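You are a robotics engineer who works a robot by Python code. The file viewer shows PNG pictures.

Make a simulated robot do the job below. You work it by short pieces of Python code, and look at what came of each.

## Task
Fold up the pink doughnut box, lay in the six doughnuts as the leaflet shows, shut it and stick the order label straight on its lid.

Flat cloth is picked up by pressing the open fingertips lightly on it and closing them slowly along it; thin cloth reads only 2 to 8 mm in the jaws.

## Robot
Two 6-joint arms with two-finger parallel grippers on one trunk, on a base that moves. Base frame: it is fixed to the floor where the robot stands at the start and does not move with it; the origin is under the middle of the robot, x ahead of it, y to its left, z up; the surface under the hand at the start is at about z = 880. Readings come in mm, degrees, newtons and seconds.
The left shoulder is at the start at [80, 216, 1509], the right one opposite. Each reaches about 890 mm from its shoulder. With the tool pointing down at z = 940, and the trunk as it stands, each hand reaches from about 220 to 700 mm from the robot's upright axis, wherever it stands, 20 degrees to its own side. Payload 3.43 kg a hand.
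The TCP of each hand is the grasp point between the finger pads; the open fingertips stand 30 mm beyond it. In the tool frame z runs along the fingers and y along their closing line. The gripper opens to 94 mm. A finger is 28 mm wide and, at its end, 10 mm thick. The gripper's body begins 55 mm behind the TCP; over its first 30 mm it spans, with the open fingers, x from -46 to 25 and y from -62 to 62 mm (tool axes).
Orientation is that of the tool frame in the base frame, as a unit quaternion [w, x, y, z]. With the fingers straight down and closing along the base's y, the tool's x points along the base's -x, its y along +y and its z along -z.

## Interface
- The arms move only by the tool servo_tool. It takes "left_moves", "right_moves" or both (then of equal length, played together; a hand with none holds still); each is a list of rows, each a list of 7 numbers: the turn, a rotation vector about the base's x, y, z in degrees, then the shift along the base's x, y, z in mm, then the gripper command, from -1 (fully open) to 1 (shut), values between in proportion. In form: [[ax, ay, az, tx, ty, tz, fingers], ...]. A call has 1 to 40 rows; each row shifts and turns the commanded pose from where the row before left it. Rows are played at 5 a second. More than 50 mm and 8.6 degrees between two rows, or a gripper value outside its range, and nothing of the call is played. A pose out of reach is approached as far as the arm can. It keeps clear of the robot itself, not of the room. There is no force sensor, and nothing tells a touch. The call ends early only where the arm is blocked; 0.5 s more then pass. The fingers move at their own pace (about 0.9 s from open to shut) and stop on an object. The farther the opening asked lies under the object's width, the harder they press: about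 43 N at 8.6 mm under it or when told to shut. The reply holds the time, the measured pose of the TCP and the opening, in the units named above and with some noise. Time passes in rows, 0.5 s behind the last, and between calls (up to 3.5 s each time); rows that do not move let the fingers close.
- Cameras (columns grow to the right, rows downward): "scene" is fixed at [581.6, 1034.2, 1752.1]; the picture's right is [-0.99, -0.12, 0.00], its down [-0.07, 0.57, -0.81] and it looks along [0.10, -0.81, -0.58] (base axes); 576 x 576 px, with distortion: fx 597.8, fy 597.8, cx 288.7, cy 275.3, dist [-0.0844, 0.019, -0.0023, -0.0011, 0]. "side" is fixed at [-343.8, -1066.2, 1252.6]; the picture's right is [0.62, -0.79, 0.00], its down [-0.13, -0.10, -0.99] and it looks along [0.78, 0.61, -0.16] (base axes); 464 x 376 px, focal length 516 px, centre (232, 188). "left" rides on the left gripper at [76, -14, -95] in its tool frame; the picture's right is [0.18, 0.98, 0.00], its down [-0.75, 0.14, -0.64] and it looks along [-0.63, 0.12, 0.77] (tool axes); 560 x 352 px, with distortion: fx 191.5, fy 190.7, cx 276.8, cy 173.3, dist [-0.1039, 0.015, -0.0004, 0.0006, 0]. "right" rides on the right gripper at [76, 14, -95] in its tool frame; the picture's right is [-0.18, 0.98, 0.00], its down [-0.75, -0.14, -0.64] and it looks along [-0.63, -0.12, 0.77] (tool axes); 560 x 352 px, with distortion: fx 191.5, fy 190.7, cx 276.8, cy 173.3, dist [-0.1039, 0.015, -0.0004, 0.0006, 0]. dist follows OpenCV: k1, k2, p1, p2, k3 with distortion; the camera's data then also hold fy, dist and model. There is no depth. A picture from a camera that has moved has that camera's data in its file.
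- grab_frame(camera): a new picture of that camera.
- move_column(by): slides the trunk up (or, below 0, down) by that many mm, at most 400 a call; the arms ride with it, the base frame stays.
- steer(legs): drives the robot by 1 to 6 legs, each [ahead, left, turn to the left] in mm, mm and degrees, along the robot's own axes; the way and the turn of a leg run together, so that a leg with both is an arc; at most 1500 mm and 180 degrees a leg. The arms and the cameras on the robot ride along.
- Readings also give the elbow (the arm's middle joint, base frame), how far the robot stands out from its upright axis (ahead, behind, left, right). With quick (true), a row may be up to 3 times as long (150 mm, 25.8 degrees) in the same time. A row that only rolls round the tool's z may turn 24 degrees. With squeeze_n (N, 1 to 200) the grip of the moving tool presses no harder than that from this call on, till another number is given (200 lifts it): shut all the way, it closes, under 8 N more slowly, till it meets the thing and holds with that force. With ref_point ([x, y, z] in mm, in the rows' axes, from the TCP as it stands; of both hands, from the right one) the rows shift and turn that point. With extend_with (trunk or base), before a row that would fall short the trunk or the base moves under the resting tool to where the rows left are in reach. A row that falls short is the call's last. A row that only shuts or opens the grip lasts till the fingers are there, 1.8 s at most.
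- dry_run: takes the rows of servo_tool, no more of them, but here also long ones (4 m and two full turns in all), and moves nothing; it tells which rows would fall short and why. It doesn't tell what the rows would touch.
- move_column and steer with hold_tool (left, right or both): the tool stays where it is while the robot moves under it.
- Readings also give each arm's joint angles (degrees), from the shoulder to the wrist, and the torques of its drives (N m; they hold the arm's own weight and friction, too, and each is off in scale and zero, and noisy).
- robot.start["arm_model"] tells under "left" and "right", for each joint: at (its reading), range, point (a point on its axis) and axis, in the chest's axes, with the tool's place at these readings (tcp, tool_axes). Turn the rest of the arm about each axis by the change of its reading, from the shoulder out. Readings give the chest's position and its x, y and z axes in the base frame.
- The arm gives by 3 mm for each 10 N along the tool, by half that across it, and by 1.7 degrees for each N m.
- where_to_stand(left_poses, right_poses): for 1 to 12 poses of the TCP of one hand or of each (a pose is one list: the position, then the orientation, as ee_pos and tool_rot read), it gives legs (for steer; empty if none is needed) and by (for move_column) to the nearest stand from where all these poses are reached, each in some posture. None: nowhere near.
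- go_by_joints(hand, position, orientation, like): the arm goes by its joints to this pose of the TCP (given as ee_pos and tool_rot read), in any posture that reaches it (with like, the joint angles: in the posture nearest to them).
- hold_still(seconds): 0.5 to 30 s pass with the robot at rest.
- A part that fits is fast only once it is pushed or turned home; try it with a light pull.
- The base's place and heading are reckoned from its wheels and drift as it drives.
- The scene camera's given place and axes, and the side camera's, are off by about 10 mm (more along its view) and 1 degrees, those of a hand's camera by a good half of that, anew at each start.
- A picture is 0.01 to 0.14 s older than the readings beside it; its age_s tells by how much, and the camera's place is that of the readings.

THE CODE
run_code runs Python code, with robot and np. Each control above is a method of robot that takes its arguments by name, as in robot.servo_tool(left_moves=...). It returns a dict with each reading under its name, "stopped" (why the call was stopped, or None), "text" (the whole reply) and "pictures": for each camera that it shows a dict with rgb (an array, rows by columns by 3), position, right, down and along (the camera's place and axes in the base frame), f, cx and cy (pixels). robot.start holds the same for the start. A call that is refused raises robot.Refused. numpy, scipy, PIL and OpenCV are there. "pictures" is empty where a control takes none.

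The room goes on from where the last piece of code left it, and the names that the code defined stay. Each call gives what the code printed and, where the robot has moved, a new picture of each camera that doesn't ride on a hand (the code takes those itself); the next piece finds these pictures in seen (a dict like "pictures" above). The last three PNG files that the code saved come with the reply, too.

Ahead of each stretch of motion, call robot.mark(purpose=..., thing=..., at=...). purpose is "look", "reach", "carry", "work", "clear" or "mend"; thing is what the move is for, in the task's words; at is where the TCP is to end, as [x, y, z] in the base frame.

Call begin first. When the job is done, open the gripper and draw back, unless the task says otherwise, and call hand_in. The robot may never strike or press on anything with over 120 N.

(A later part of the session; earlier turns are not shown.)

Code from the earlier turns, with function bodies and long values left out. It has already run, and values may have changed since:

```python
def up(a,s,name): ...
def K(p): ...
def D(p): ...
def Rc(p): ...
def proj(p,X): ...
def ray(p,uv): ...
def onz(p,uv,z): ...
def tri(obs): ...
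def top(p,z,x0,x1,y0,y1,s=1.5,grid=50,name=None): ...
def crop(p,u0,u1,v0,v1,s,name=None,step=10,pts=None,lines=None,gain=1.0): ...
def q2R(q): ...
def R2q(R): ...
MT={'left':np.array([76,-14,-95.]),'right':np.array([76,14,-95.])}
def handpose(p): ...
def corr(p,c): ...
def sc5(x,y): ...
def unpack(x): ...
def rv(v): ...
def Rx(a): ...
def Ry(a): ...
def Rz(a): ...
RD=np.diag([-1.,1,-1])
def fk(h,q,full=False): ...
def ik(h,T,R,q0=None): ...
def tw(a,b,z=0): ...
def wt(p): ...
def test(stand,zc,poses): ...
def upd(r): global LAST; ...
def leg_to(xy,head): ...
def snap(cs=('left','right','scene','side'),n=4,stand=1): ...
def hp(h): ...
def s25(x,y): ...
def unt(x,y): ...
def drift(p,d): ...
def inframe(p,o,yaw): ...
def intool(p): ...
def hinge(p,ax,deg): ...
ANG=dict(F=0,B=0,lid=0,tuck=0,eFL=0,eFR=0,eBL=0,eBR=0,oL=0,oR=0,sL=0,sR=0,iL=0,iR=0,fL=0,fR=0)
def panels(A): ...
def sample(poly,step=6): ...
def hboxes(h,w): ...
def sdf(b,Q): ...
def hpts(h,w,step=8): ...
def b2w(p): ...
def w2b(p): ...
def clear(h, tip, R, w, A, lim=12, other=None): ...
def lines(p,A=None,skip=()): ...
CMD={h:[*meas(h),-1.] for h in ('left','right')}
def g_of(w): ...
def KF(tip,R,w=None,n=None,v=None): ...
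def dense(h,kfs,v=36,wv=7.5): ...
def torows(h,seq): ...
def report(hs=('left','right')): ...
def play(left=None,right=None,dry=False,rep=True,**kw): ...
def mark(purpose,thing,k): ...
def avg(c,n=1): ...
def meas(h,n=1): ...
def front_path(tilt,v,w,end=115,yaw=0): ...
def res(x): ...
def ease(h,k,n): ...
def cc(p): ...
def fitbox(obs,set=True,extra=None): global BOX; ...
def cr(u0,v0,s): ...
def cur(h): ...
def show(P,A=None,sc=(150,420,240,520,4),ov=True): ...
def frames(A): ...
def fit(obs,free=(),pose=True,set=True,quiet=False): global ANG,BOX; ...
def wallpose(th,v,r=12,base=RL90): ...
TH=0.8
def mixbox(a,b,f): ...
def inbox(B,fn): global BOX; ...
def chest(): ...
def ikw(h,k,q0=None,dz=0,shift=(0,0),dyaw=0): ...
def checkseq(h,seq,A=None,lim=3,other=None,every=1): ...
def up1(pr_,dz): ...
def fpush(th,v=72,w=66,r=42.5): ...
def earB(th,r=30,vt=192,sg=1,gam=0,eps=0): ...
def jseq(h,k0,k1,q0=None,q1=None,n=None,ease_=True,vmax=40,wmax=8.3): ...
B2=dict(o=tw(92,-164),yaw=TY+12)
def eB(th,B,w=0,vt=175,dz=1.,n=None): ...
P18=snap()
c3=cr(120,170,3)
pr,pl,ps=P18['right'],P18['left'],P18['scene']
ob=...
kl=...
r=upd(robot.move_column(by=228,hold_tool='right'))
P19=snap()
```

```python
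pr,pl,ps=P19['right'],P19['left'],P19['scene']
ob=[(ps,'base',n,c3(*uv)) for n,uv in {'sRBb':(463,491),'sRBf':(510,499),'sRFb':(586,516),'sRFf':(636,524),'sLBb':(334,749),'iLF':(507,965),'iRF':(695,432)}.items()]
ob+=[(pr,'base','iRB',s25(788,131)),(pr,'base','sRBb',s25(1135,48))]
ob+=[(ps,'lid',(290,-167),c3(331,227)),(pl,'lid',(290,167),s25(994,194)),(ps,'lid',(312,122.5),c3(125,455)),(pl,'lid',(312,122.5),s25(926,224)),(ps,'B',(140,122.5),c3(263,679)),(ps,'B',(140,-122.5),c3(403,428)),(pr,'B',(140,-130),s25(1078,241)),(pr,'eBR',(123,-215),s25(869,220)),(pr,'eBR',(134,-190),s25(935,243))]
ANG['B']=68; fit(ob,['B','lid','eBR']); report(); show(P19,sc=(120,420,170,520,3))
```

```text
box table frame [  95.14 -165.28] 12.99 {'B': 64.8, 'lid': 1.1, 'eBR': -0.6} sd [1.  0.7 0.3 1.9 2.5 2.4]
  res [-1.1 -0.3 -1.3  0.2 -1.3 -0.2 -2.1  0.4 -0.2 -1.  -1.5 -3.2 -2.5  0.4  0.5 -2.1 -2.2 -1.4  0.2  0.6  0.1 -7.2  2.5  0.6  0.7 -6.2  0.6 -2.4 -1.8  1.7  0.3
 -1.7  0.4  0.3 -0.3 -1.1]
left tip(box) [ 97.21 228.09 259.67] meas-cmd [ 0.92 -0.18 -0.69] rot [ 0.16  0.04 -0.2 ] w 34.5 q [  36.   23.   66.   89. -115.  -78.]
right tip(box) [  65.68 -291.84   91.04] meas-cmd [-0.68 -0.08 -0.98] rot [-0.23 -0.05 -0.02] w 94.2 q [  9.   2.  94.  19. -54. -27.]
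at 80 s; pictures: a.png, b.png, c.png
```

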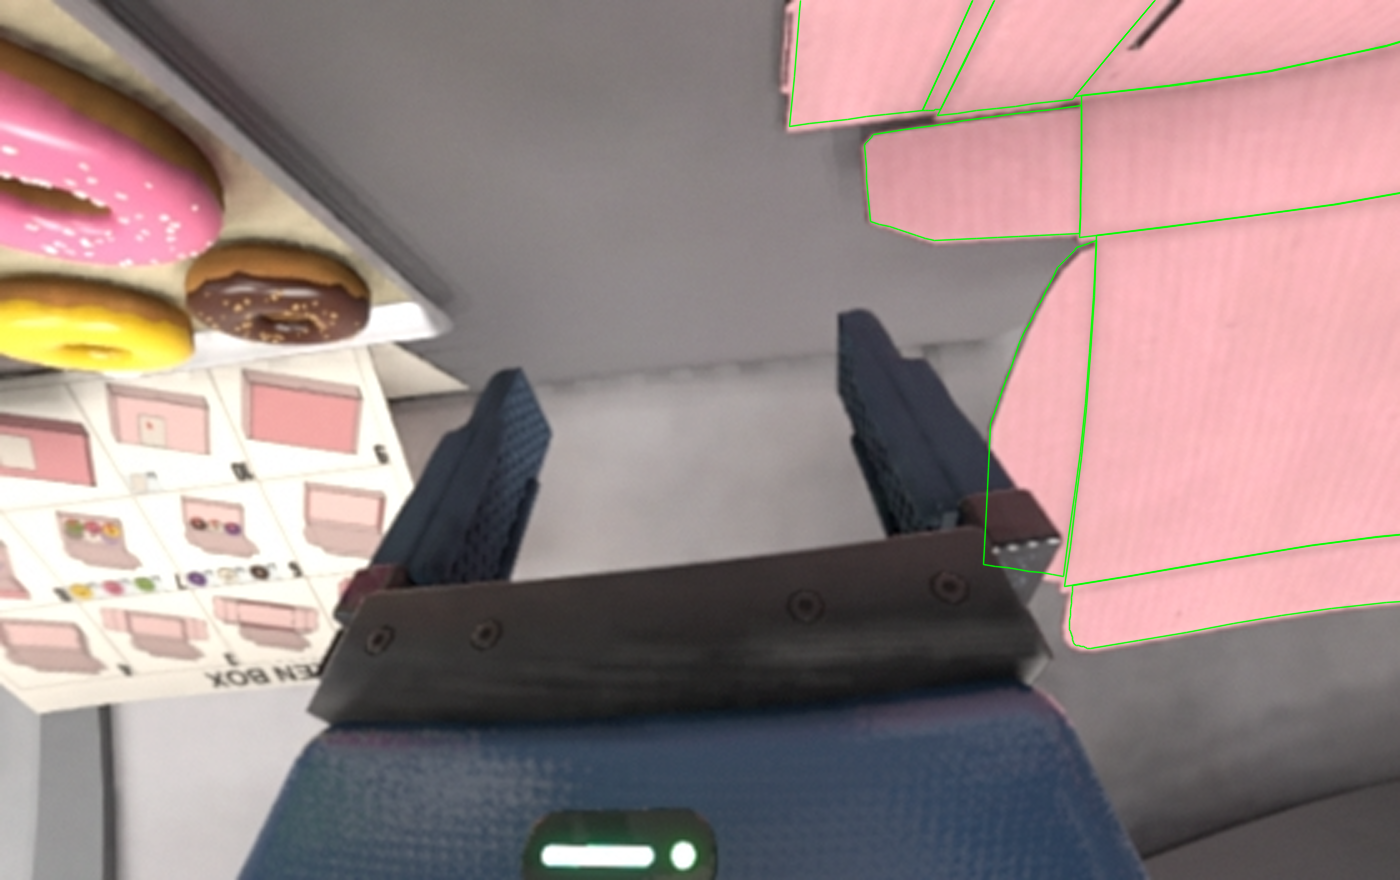

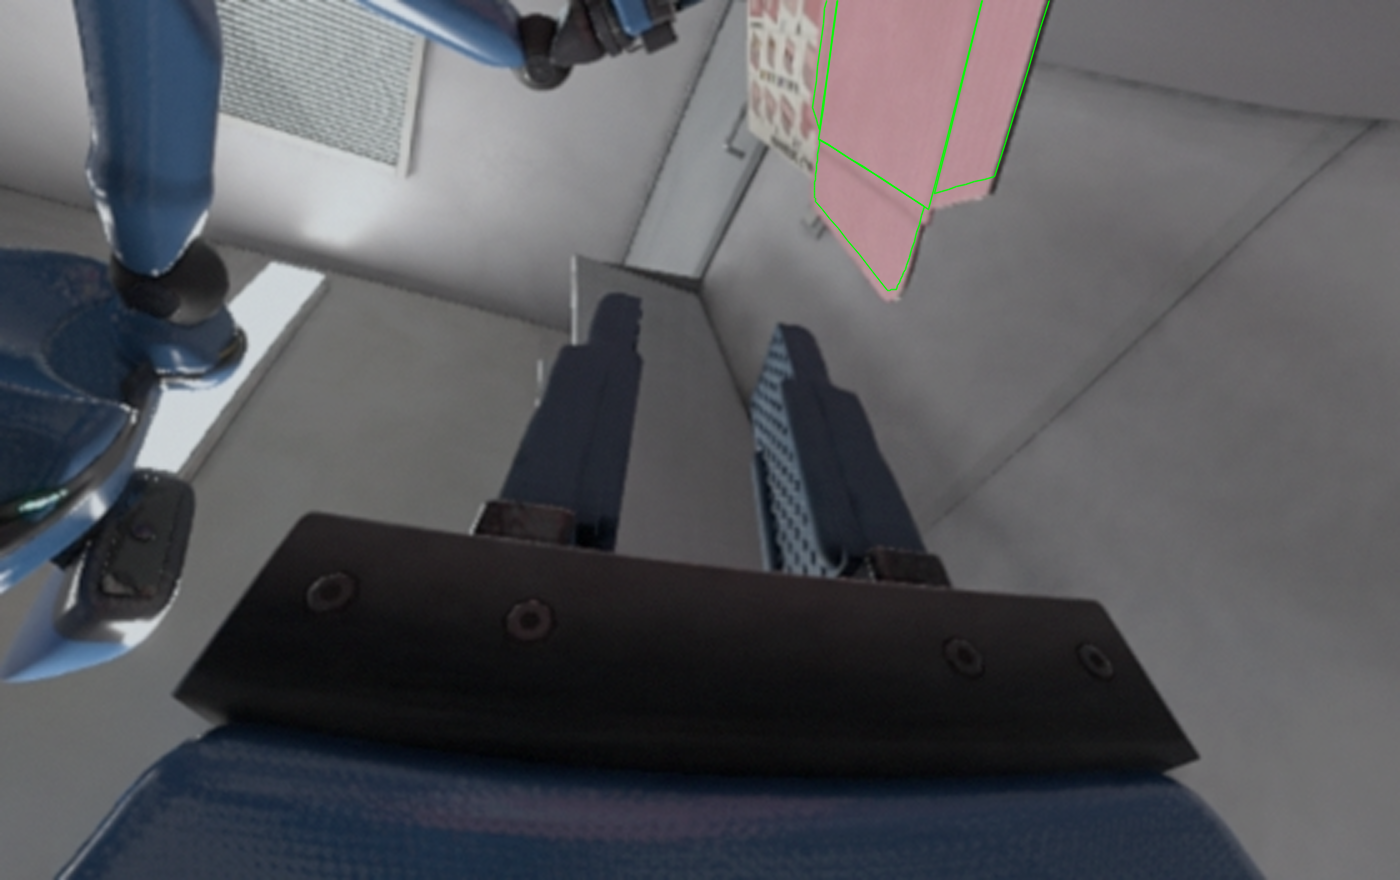

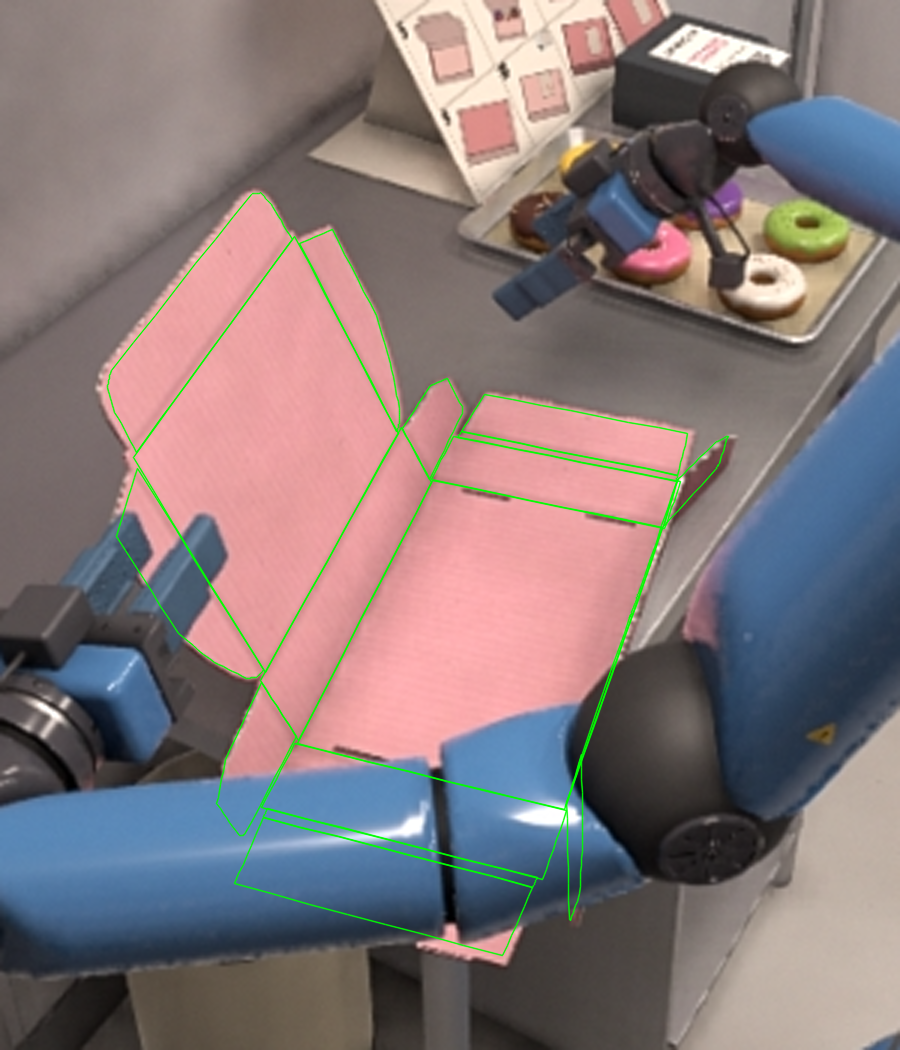

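```python
import inspect
def panels(A):
    F=frames(A); o={}; z=TH/2
    def add(n,pts): o[n]=(np.c_[np.array(pts,float),np.full(len(pts),z),np.ones(len(pts))]@F[n].T)[:,:3]
    add('base',[(-87.5,-133),(87.5,-133),(87.5,133),(-87.5,133)])
    add('F',[(-87.5,-130),(-140,-130),(-140,-10),(-137,-9.5),(-130,0),(-137,9.5),(-140,10),(-140,130),(-87.5,130)]); add('B',[(87.5,-130),(140.5,-130),(140.5,130),(87.5,130)])
    add('lid',[(140.5,-122.5),(314,-122.5),(314,122.5),(140.5,122.5)])
    add('tuck',[(314,-118),(342,-116),(356,-111),(361,-101),(361,101),(356,111),(342,116),(314,118)])
    for s,n in ((1,'L'),(-1,'R')):
        for t,m in ((-1,'F'),(1,'B')): add('e'+m+n,[(t*91,s*130),(t*91.5,s*211),(t*95,s*215),(t*123,s*215),(t*134,s*190),(t*138.5,s*130)])
        add('o'+n,[(-89,s*133),(-89,s*186),(89,s*186),(89,s*133)]); add('s'+n,[(-85.5,s*186),(-85,s*192.5),(85,s*192.5),(85.5,s*186)])
        add('i'+n,[(-85,s*192.5),(-82,s*243),(82,s*243),(85,s*192.5)])
        add('f'+n,[(143,s*122.5),(145,s*131),(152,s*139),(181,s*155),(216,s*167),(293,s*167),(308,s*124)])
    return o
def frames(A):
    z=TH/2; F={'base':np.eye(4)}
    F['F']=hinge((-87.5,0,z),(0,1,0),A['F']); F['B']=hinge((87.5,0,z),(0,-1,0),A['B'])
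    F['lid']=F['B']@hinge((140.5,0,z),(0,-1,0),A['lid']); F['tuck']=F['lid']@hinge((314,0,z),(0,-1,0),A['tuck'])
    for s,n in ((1,'L'),(-1,'R')):
        for m in 'FB': F['e'+m+n]=F[m]@hinge((0,s*130,z),(s,0,0),A['e'+m+n])
        F['o'+n]=hinge((0,s*133,z),(s,0,0),A['o'+n]); F['s'+n]=F['o'+n]@hinge((0,s*186,z),(s,0,0),A['s'+n]); F['i'+n]=F['s'+n]@hinge((0,s*192.5,z),(s,0,0),A['i'+n])
        F['f'+n]=F['lid']@hinge((0,s*122.5,z),(s,0,0),A['f'+n])
    return F
def hboxes(h,w):
    B={}; yc=MT[h][1]
    for s,n in ((1,'+'),(-1,'-')):
        B['tip'+n]=((-14,14),sorted((s*w/2,s*(w/2+10))),(3,30)); B['fing'+n]=((-15,15),sorted((s*(w/2-2.2),s*(w/2+14))),(-42,3)); B['car'+n]=((-16,16),sorted((s*(w/2),s*(w/2+20))),(-55,-42))
    B['body']=((-25,25),(-60,60),(-112,-55)); B['plug']=((-46,-25),(-20,20),(-100,-55)); B['wrist']=((-40,40),(-40,40),(-250,-112)); B['cam']=((62,112),(yc-22,yc+22),(-135,-82)); B['brk']=((25,70),(-20,20),(-140,-112))
    return {k:np.array(v,float) for k,v in B.items()}
def onp(pn,pt,A): return (frames(A)[pn]@np.array([pt[0],pt[1],TH/2,1]))[:3]
def touch(h,R,w,pn,A,p0,t,gap=1.5):
    "slide the hand from far behind along t until it touches panel pn"
    pts=sample(panels(A)[pn],3); B=hboxes(h,w)
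    def dist(s):
        Q=(pts-(p0-t*s-30*R[:,2]))@R; return min(sdf(b,Q).min() for b in B.values())
    s=70.
    for i in range(60):
        d=dist(s)-gap
        if d<.15: break
        s-=d
    return p0-t*s
def earpush(h,name,eps,R,A0,re=62):
    s=1 if name[2]=='L' else -1; t_=1 if name[1]=='B' else -1; A=dict(A0,**{name:eps})
    P=onp(name,(t_*106,s*(130+re)),A); P2=onp(name,(t_*106,s*(130+re)),dict(A,**{name:eps+1})); t=P2-P; t[2]=0; t/=np.linalg.norm(t)
    P[2]=max(P[2],17); return touch(h,R,0,name,A,P,t)
RE=Rx(-28)@RD
HOLD=(np.array([0,-48,1.5]),RD,94)
A0=dict(ANG)
eBs=[-14,10,35,60,85,108,128,146]; eFs=[-32,-8,15,38,62,85,108,128,146]
pB=[earpush('left','eBL',e,RE,A0) for e in eBs]; pF=[earpush('left','eFL',e,RE,A0) for e in eFs]
for nm,es,ps_ in (('eBL',eBs,pB),('eFL',eFs,pF)):
    for e,p in zip(es,ps_): print(nm,e,p,[x for x in clear('left',p,RE,0,dict(A0,**{'eBL':78,nm:e}),lim=8,other=('right',*HOLD)) if x[0]!=nm],ikw('left',KF(p,RE))[1].__round__())
```

```text
eBL -14 [136.35 182.89  17.  ] [('fL', 'body', 3.9)] 0
eBL 10 [110.52 196.15  21.72] [] 0
eBL 35 [ 79.48 193.62  32.27] [] 0
eBL 60 [ 54.42 175.91  39.99] [] 0
eBL 85 [ 40.28 146.72  43.42] [] 0
eBL 108 [ 38.29 123.13  42.23] [] 0
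eBL 128 [ 42.84 103.39  37.93] [] 0
eBL 146 [51.6  87.67 31.89] [] 0
eFL -32 [-148.77  166.52   17.  ] [] 0
eFL -8 [-121.11  188.45   17.26] [] 0
eFL 15 [-92.44 194.88  21.25] [] 0
eFL 38 [-66.75 190.07  24.84] [] 0
eFL 62 [-43.4  172.58  27.52] [] 0
eFL 85 [-30.43 146.71  28.66] [] 0
eFL 108 [-28.36 122.8   28.21] [] 0
eFL 128 [-32.61 104.16  26.57] [] 0
eFL 146 [-42.65  87.74  24.27] [] 0
at 80 s; pictures: none, as the robot has not moved
```

```python
RE0=Rx(-36)@RD
Rs=[RE0,RE0,Rx(-32)@RD]+[RE]*5
pB=[earpush('left','eBL',e,R,A0,re=66 if e<20 else 62) for e,R in zip(eBs,Rs)]
k0=KF(pB[0]+[0,28,55],RE0,0)
sl_=jseq('left',None,k0,wmax=8.4)
kl=[k0,KF(pB[0],RE0,0,v=30)]+[KF(p,R,0) for p,R in zip(pB[1:],Rs[1:])]
def densefrom(k0,kfs,**kw):
    sv=CMD['left']; CMD['left']=[k0['T'],k0['R'],k0['g']]
    try: return dense('left',kfs,**kw)
    finally: CMD['left']=sv
sl_+=densefrom(k0,kl[1:]+[dict(kl[-1],n=1)])
kr=[KF((10,-110,75),Ry(-12)@RD,94),KF((0,-48,14),RD,94,v=30),KF((0,-48,-9),RD,94,v=10)]
sr_=dense('right',kr); print(len(sr_),len(sl_))
checkseq('left',sl_[:-8],lim=6); checkseq('right',sr_[:-3],lim=8)
r=play(sl_,sr_,dry=True)
```

```text
12 25
25 rows; every row is in reach
at 80 s; pictures: scene, side
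```

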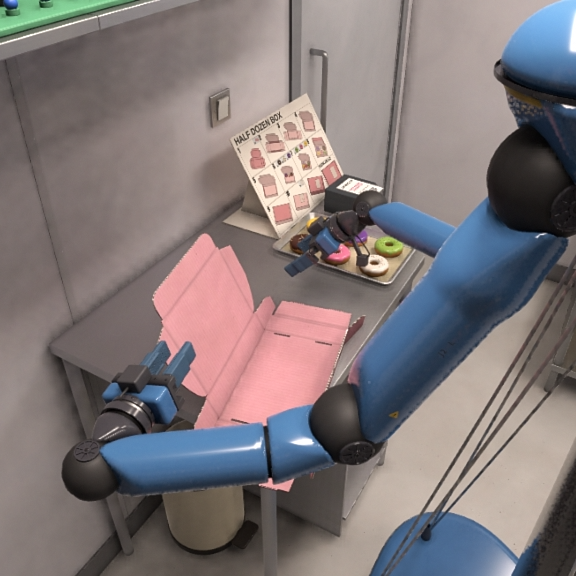

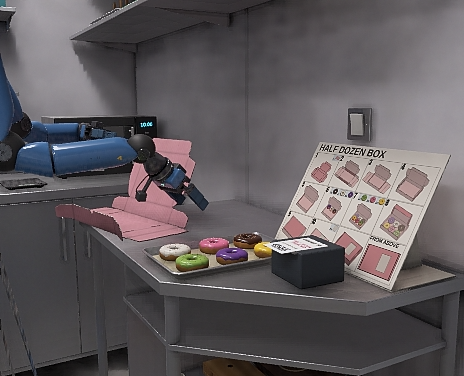

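```python
mark('work','back left corner tab of the box',kl[-1])
r=play(sl_,sr_); print(r['left_joint torques'],r['right_joint torques'])
SC=(120,420,200,520,3)
P20=snap(); show(P20,dict(ANG,eBL=146),sc=SC)
```

```text
t 85.7 chest z 1505.8
left tip(box) [51.17 87.75 34.13] meas-cmd [-0.55  0.13  2.21] rot [-0.1  -0.29 -0.02] w 0.1 q [  3.   8.  82.  28. -86.   9.]
right tip(box) [ -1.39 -46.39   2.12] meas-cmd [-1.36  1.62 11.12] rot [-0.02  0.07 -0.09] w 93.8 q [-26.  17.  70.   0. -87.  14.]
[-0.01, 9.31, -0.8, 7.07, 0.51, 0.03, -0.07] [-1.46, 5.92, -0.35, 1.19, 0.27, 1.66, 0.13]
at 86 s; pictures: scene, side, a.png, b.png, c.png
```

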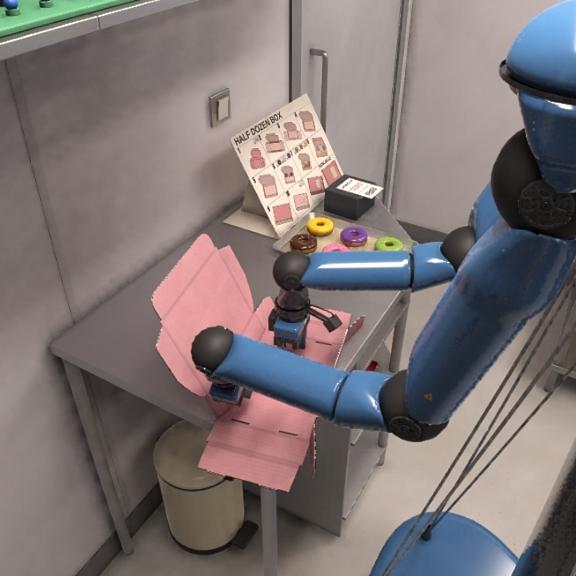

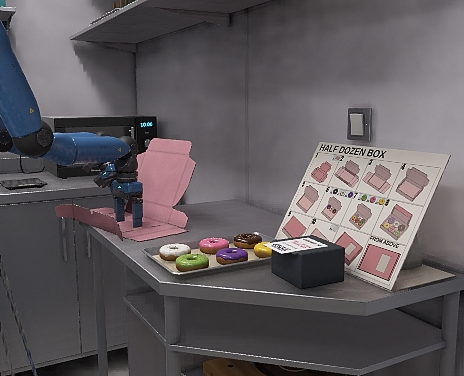

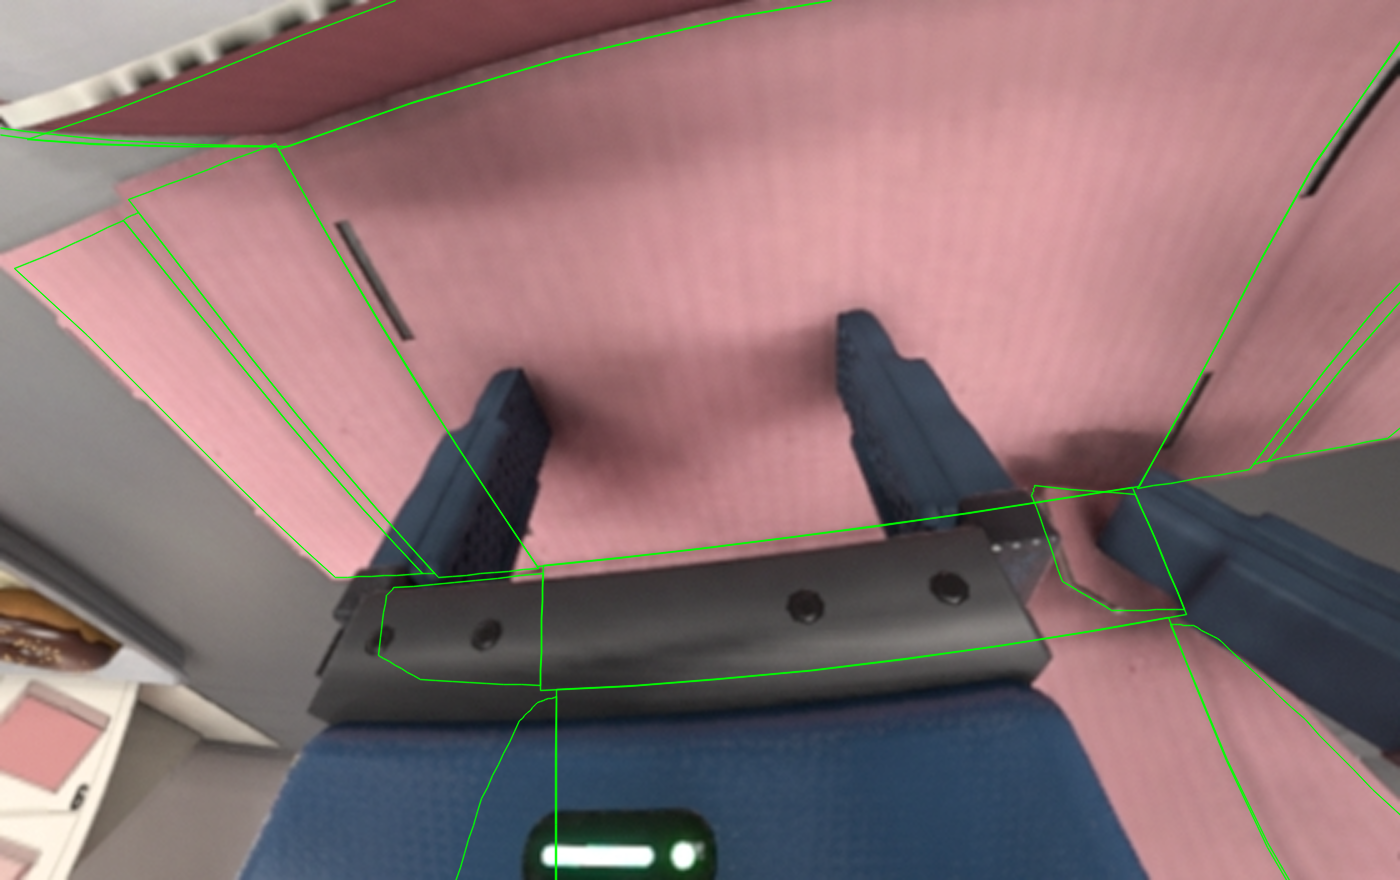

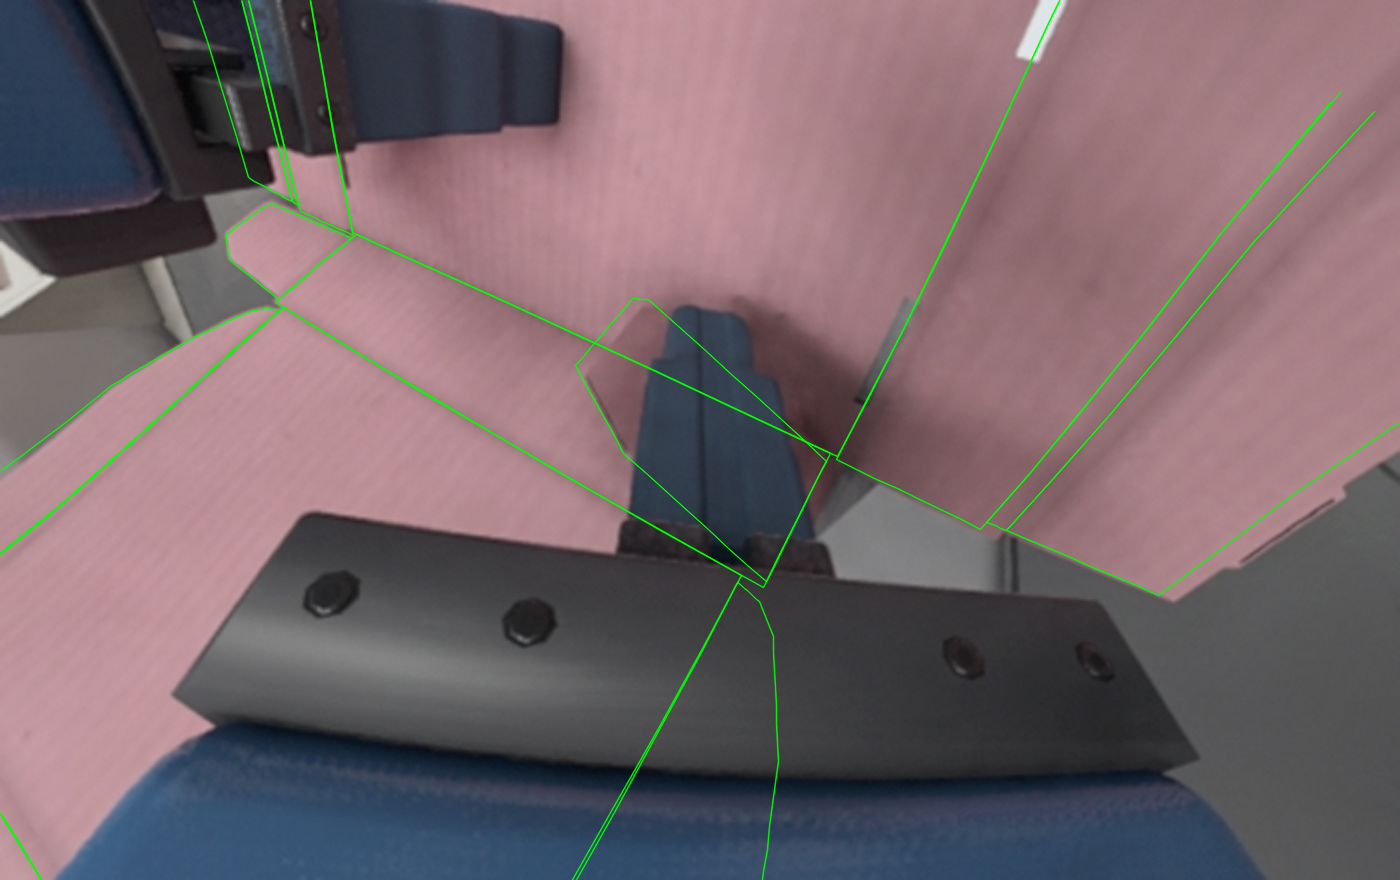

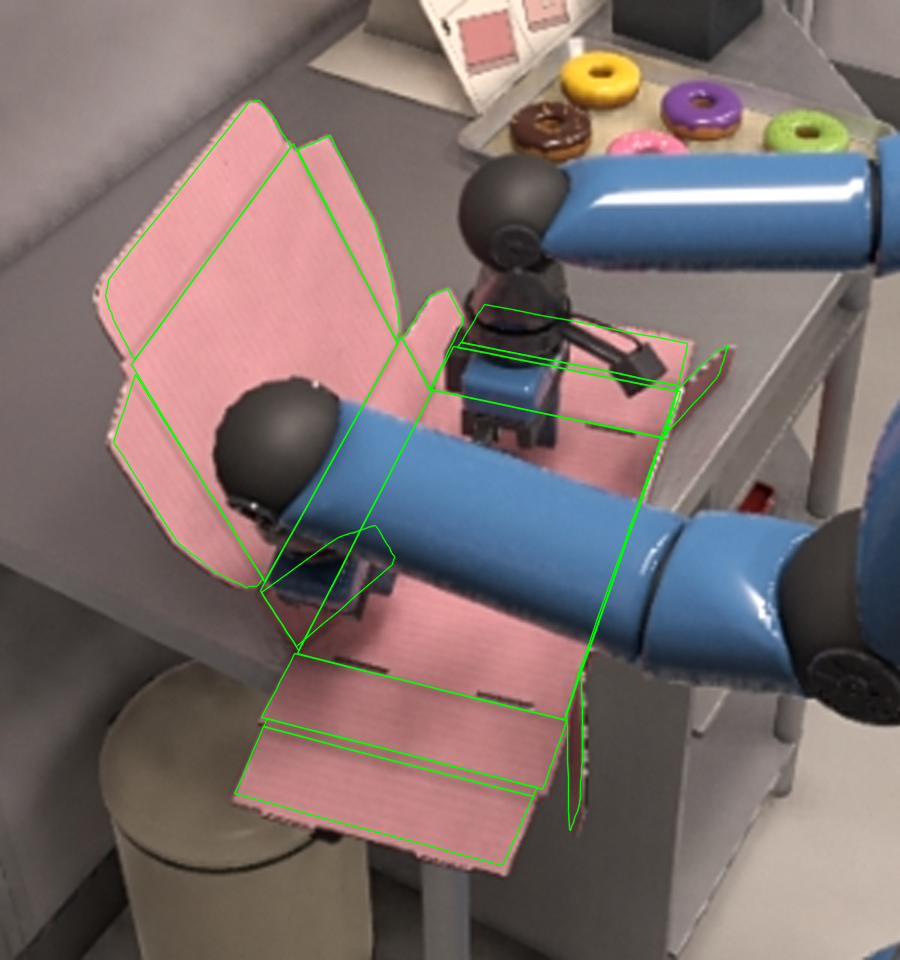

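```python
kl=[KF(pB[i],RE,0) for i in (6,5,4)]+[KF((28,178,52),RE,0),KF((-70,205,68),RE,0),KF((-135,195,62),RE,0),KF(pF[0]+[0,8,8],RE,0,v=30)]+[KF(p,RE,0) for p in pF[1:]]
kl+=[dict(kl[-1],n=1)]+[KF(pF[i],RE,0) for i in (7,6,5)]+[KF((-25,180,40),RE,0),KF((0,262,45),Rx(-35)@RD,0)]
checkseq('left',dense('left',kl[:7])[4:],dict(ANG,eBL=75),lim=4)
r=play(kl,None,dry=True)
if 'every row' in r['text']:
    mark('work','front left corner tab of the box',kl[14])
    r=play(kl,None)
    ANG.update(eBL=78,eFL=78); P21=snap(); show(P21,sc=SC)
```

```text
27 rows; every row is in reach
t 91.7 chest z 1505.7
left tip(box) [ -0.14 263.83  44.78] meas-cmd [-0.24  1.81 -0.21] rot [ 0.05 -0.26 -0.03] w 0.1 q [  33.    3.   89.   34. -103.  -16.]
right tip(box) [ -1.25 -46.38   2.05] meas-cmd [-1.22  1.63 11.05] rot [-0.02  0.04 -0.09] w 93.8 q [-26.  17.  70.   0. -87.  14.]
at 92 s; pictures: scene, side, a.png, b.png, c.png
```

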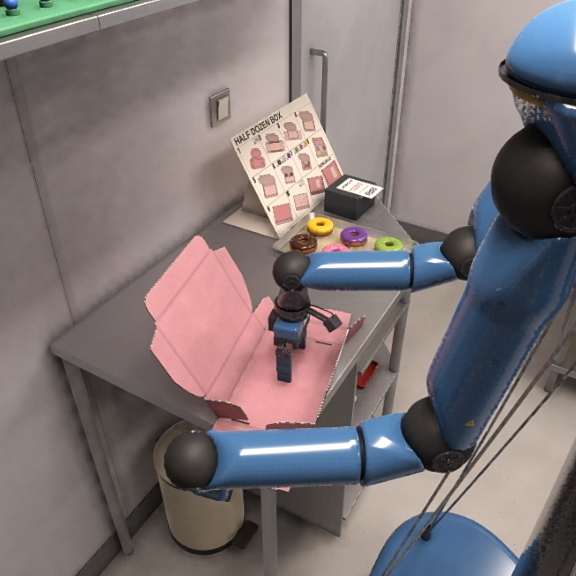

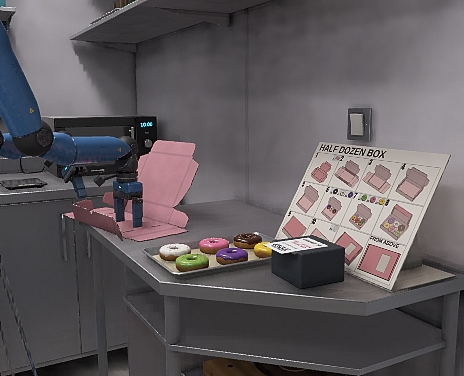

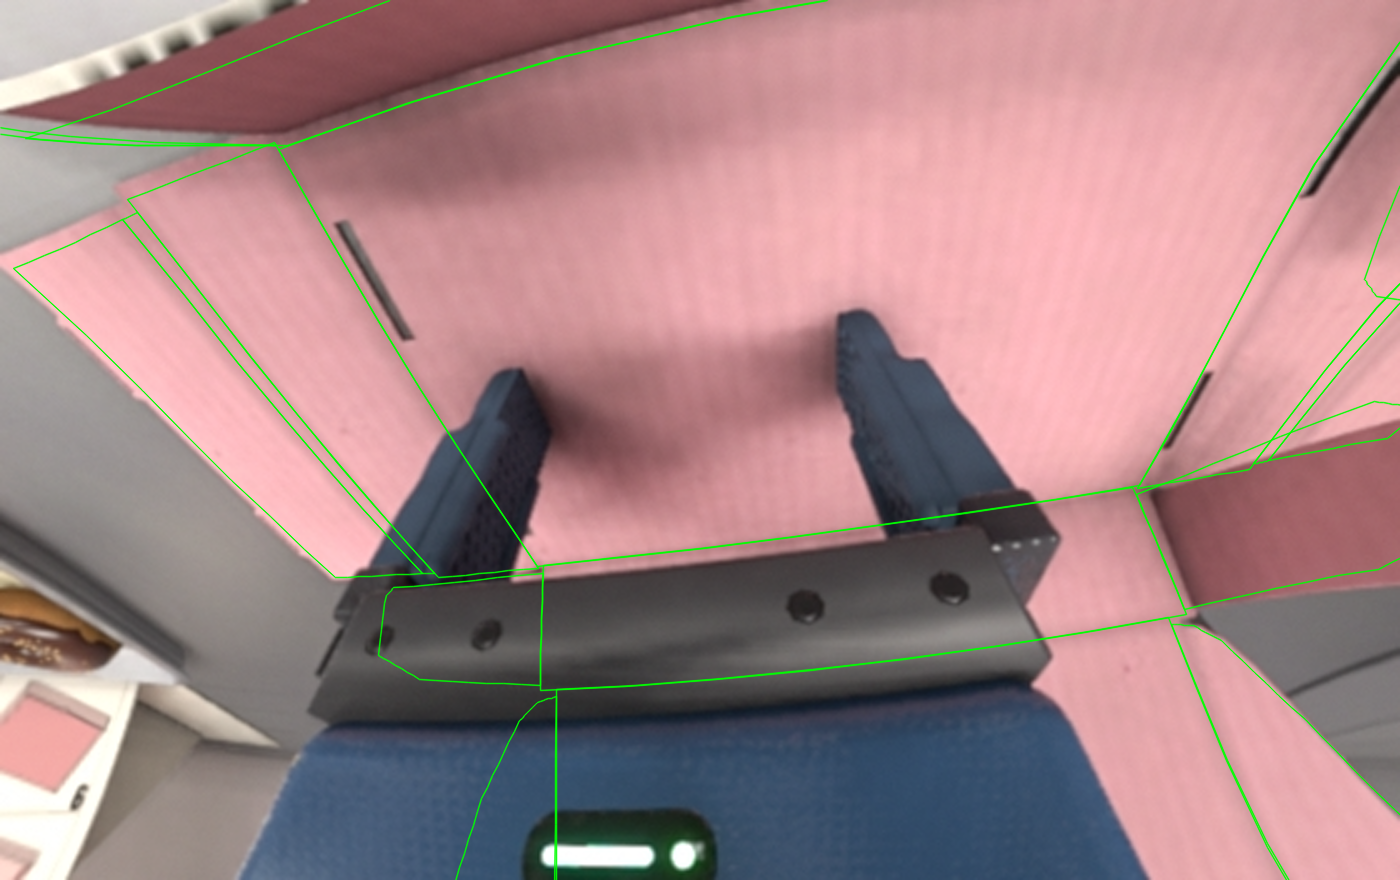

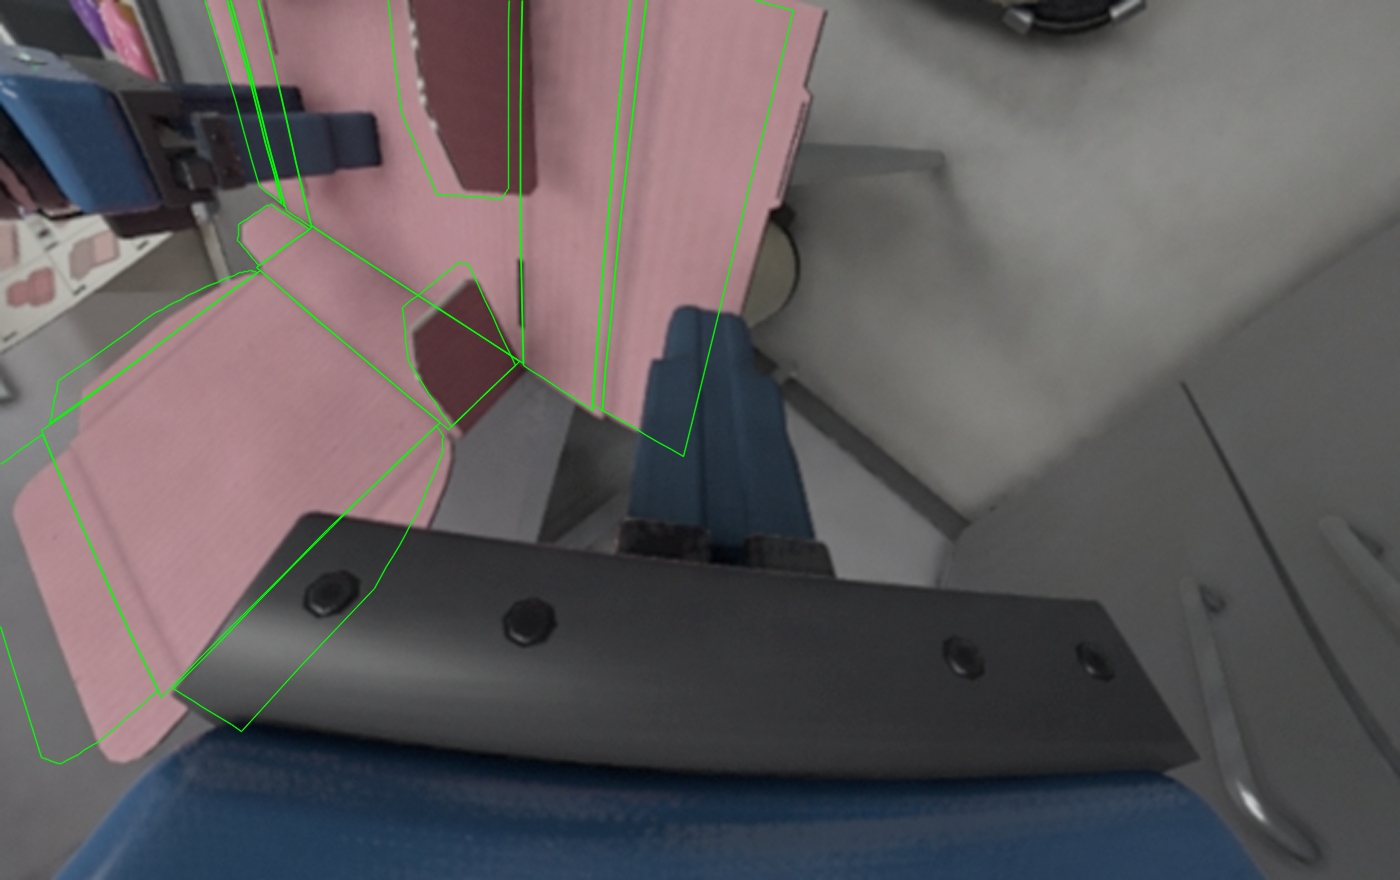

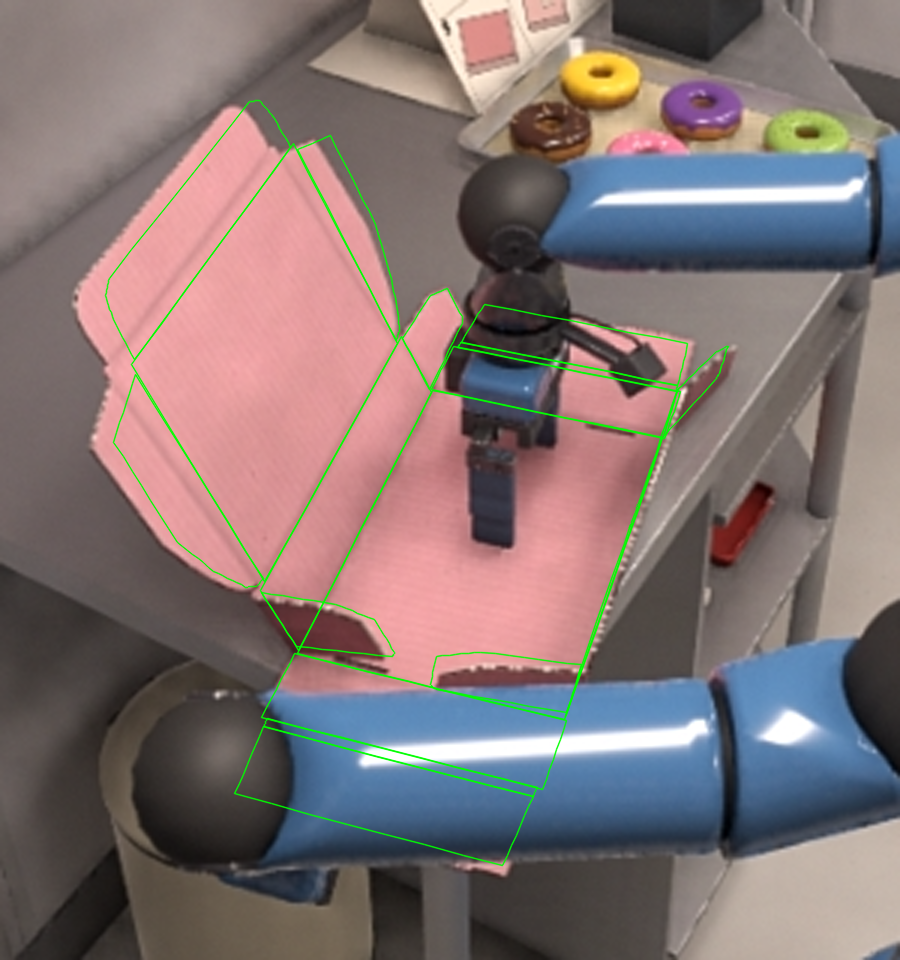

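```python
c3=cr(120,200,3); pr,pl,ps=P21['right'],P21['left'],P21['scene']
ob=[(pr,'base',n,s25(*uv)) for n,uv in {'sRFf':(341,222),'sRFb':(408,339),'sLFb':(1306,196),'sLBf':(1207,374),'sLBb':(1167,447)}.items()]
ob+=[(pl,'base','sLBf',s25(520,260)),(pl,'base','sLBb',s25(521,325)),(pl,'base','bBL',s25(526,367)),(pl,'base',(89,186),s25(598,416)),(pl,'iL',(-82,243),s25(826,13)),(ps,'iL',(-82,243),c3(505,875)),(ps,'base','sLBf',c3(388,670)),(ps,'base','sRFf',c3(636,434))]
ob+=[(ps,'lid',(293,-167),c3(314,140)),(ps,'lid',(314,122.5),c3(105,370)),(ps,'lid',(293,167),c3(91,443)),(pl,'B',(140.5,130),s25(459,436)),(pl,'B',(140.5,-130),s25(258,272)),(ps,'B',(140.5,130),c3(253,595))]
ob+=[(pl,'eBL',(123,215),s25(414,331)),(pl,'eBL',(93,214),s25(473,279)),(pl,'eFL',(-123,215),s25(462,187)),(pl,'eFL',(-93,214),s25(534,192)),(pl,'eFL',(-134,190),s25(421,100)),(ps,'eFL',(-123,215),c3(439,673)),(ps,'eFL',(-138.5,130),c3(584,668)),(ps,'eBL',(123,215),c3(366,625))]
ANG.update(B=61); fit(ob,['B','lid','F','eBL','eFL','sL']); report(); show(P21,sc=SC)
```

```text
box table frame [  92.78 -161.24] 12.94 {'B': 61.3, 'lid': 0.1, 'F': 79.2, 'eBL': 73.5, 'eFL': 68.3, 'sL': -8.7} sd [0.4 0.6 0.1 0.5 0.9 0.7 0.7 0.9 5. ]
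  res [ 4.8 -0.   3.9 -0.8 -4.7 -0.3 -1.7 -2.5 -2.2 -1.4 -0.1 -0.9  0.  -0.6  0.2 -0.1  0.1 -1.7 -2.8  0.4 -0.9  1.8 -0.5  1.7 -1.9  1.9 -0.5  1.2  1.   1.3  0.3
  2.6 -1.3 -0.8  1.1 -0.8  0.5  0.3 -0.4 -0.  -0.3 -0.1  0.1  0.5 -0.6  0.5 -0.1 -0.4 -0.7  2.3 -0.2  1.1 -1.9  1. ]
left tip(box) [  1.04 259.37  44.78] meas-cmd [-0.24  1.81 -0.21] rot [ 0.05 -0.26 -0.03] w 0.1 q [  33.    3.   89.   34. -103.  -16.]
right tip(box) [  0.19 -50.84   2.05] meas-cmd [-1.22  1.63 11.05] rot [-0.02  0.04 -0.09] w 93.8 q [-26.  17.  70.   0. -87.  14.]
at 92 s; pictures: a.png, b.png, c.png
```

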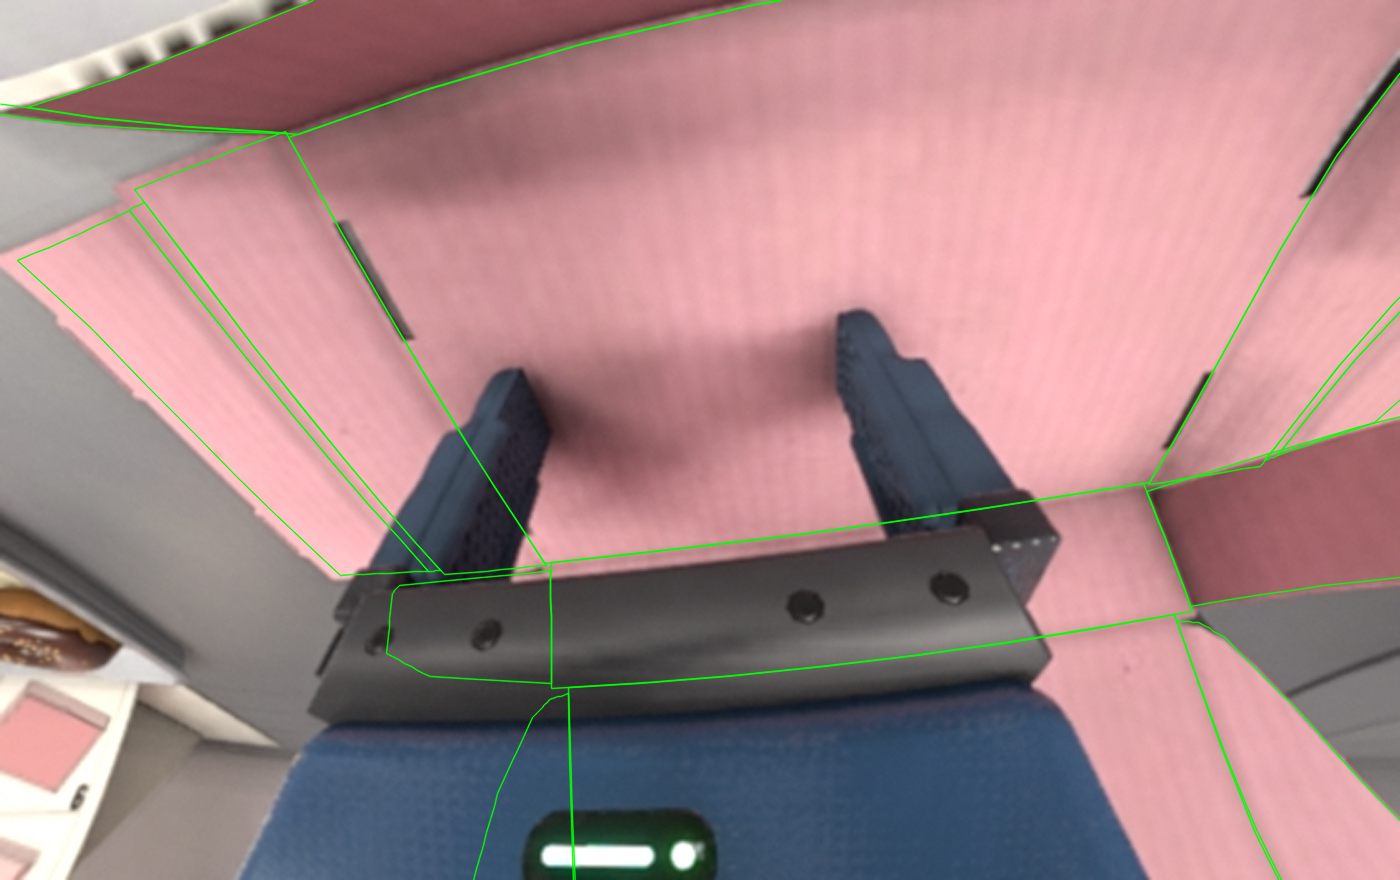

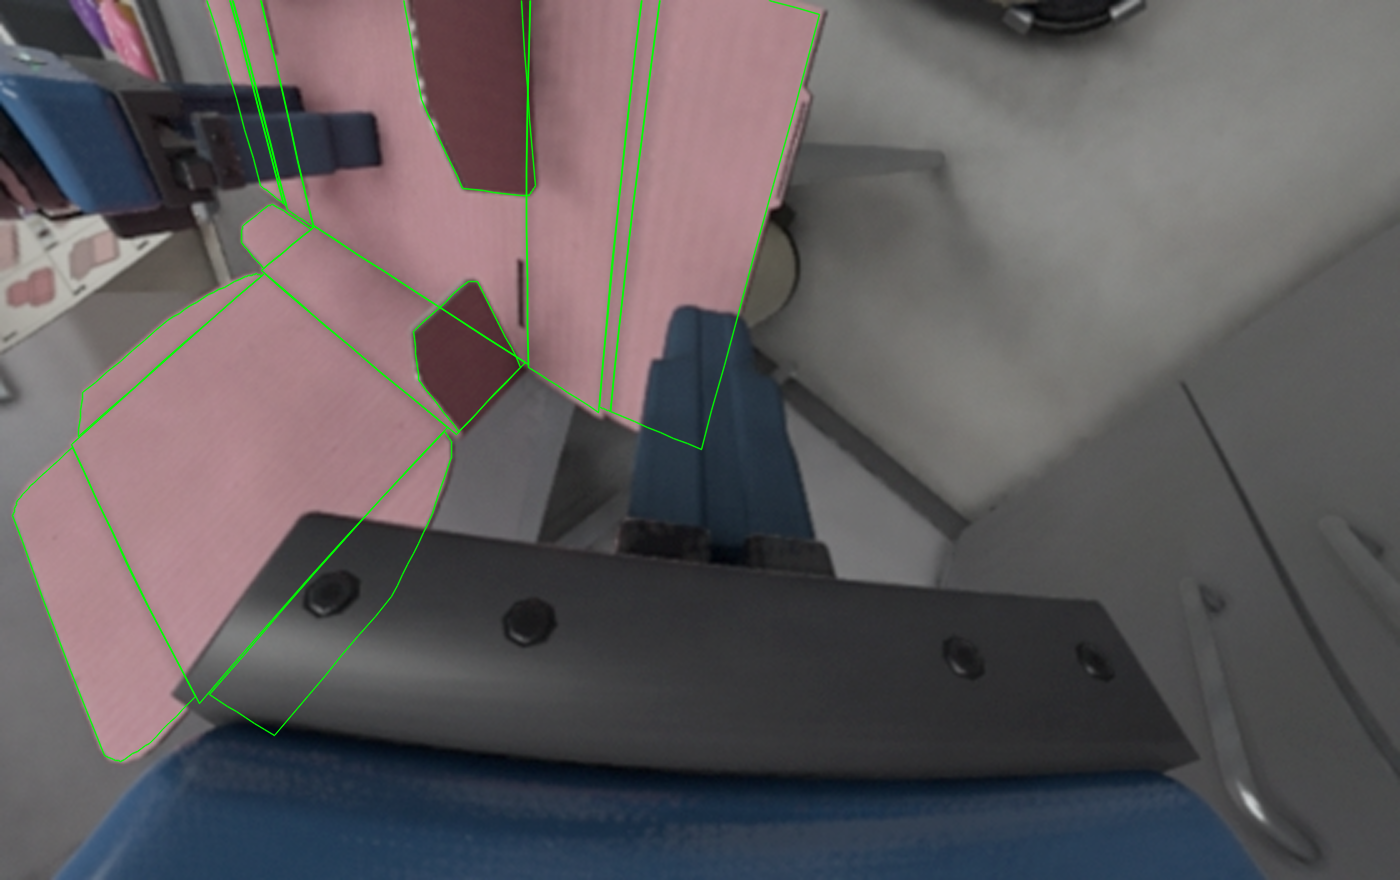

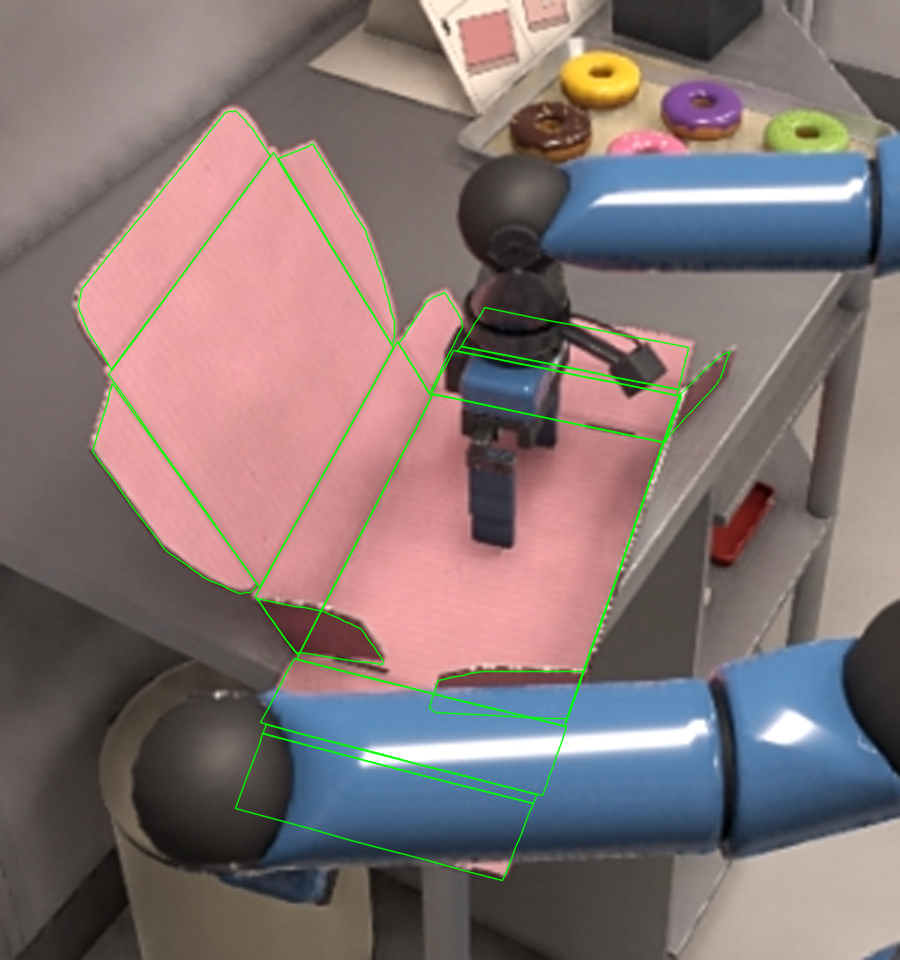

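```python
ANG['sL']=0
def chain(tho,beta,s=1):
    n='L' if s>0 else 'R'; return {'o'+n:tho,'s'+n:beta/2,'i'+n:beta/2}
def sidept(tho,beta,d,off=0,s=1,u=0):
    n='L' if s>0 else 'R'; return (frames(dict(ANG,**chain(tho,beta,s)))['i'+n]@np.array([u,s*(192.5+d),TH/2-off,1]))[:3]
def sidepose(tho,beta,tau,w,mode,d=37,s=1,u=0):
    R=Rx(-s*tau)@RD; y=s*R[:,1]; z=R[:,2]
    if mode=='ramp': C=sidept(tho,beta,50.5,1.5,s,u)+(50.5-d)*z; return C+(w/2+10)*y,R,w
    C=sidept(tho,beta,d,1.5,s,u)
    return (C+(w/2+9.5)*y+.5*z,R,w) if mode=='out' else (C+(w/2)*y,R,w)
p0,R0_,_=sidepose(0,0,35,0,'ramp')
path1=[(p0+[0,30,22],R0_,0),(p0+[0,6,-9],R0_,0)]+[sidepose(a,b,35,0,'ramp') for a,b in ((0,0),(8,8),(18,16),(32,23))]+[sidepose(a,b,t,w,'out') for a,b,t,w in ((46,30,33,0),(60,36,27,6),(72,45,19,18))]
path2=[sidepose(a,b,t,w,'out') for a,b,t,w in ((80,60,11,32),(85,75,4,42),(87,91,0,44))]
for p,R,w in path1+path2: print(p,w,round(ikw('left',KF(p,R))[1]))
kl=[KF(p,R,w,v=22) for p,R,w in path1]
print(clear('left',*path1[0],ANG),clear('left',*path1[1],ANG))
r=play(kl+[KF(*x) for x in path2],None,dry=True)
if 'every row' in r['text']:
    mark('work','left side wall of the box',kl[-1])
    r=play(kl,None); print(r['left_joint torques'])
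    ANG.update(chain(72,45)); P22=snap(); show(P22,sc=SC)
```

```text
[  0.   273.45   4.11] 0 0
[  0.   249.45 -26.89] 0 0
[  0.   243.45 -17.89] 0 0
[  0.   241.25   4.81] 0 0
[  0.   232.4   29.83] 0 0
[  0.   213.3   56.67] 0 0
[  0.   191.07  74.15] 0 0
[  0.   169.39  83.49] 6 0
[  0.   150.74  84.44] 18 0
[  0.   137.54  78.28] 32 0
[  0.   130.26  70.12] 42 0
[  0.   125.96  60.41] 44 0
[] [('iL', 'tip-', 10.9), ('iL', 'fing-', 10.8)]
21 rows; every row is in reach
t 95.4 chest z 1505.7
left tip(box) [  1.02 150.68  84.76] meas-cmd [ 1.03 -0.14  0.35] rot [ 0.17  0.01 -0.06] w 17.3 q [   7.   -0.  105.   19. -102.   10.]
right tip(box) [  0.24 -50.75   2.13] meas-cmd [-1.17  1.73 11.13] rot [-0.03  0.06 -0.1 ] w 93.8 q [-26.  17.  70.   0. -87.  14.]
[-0.53, 6.69, -0.82, 7.05, 0.81, -0.18, -0.12]
at 95 s; pictures: scene, side, a.png, b.png, c.png
```

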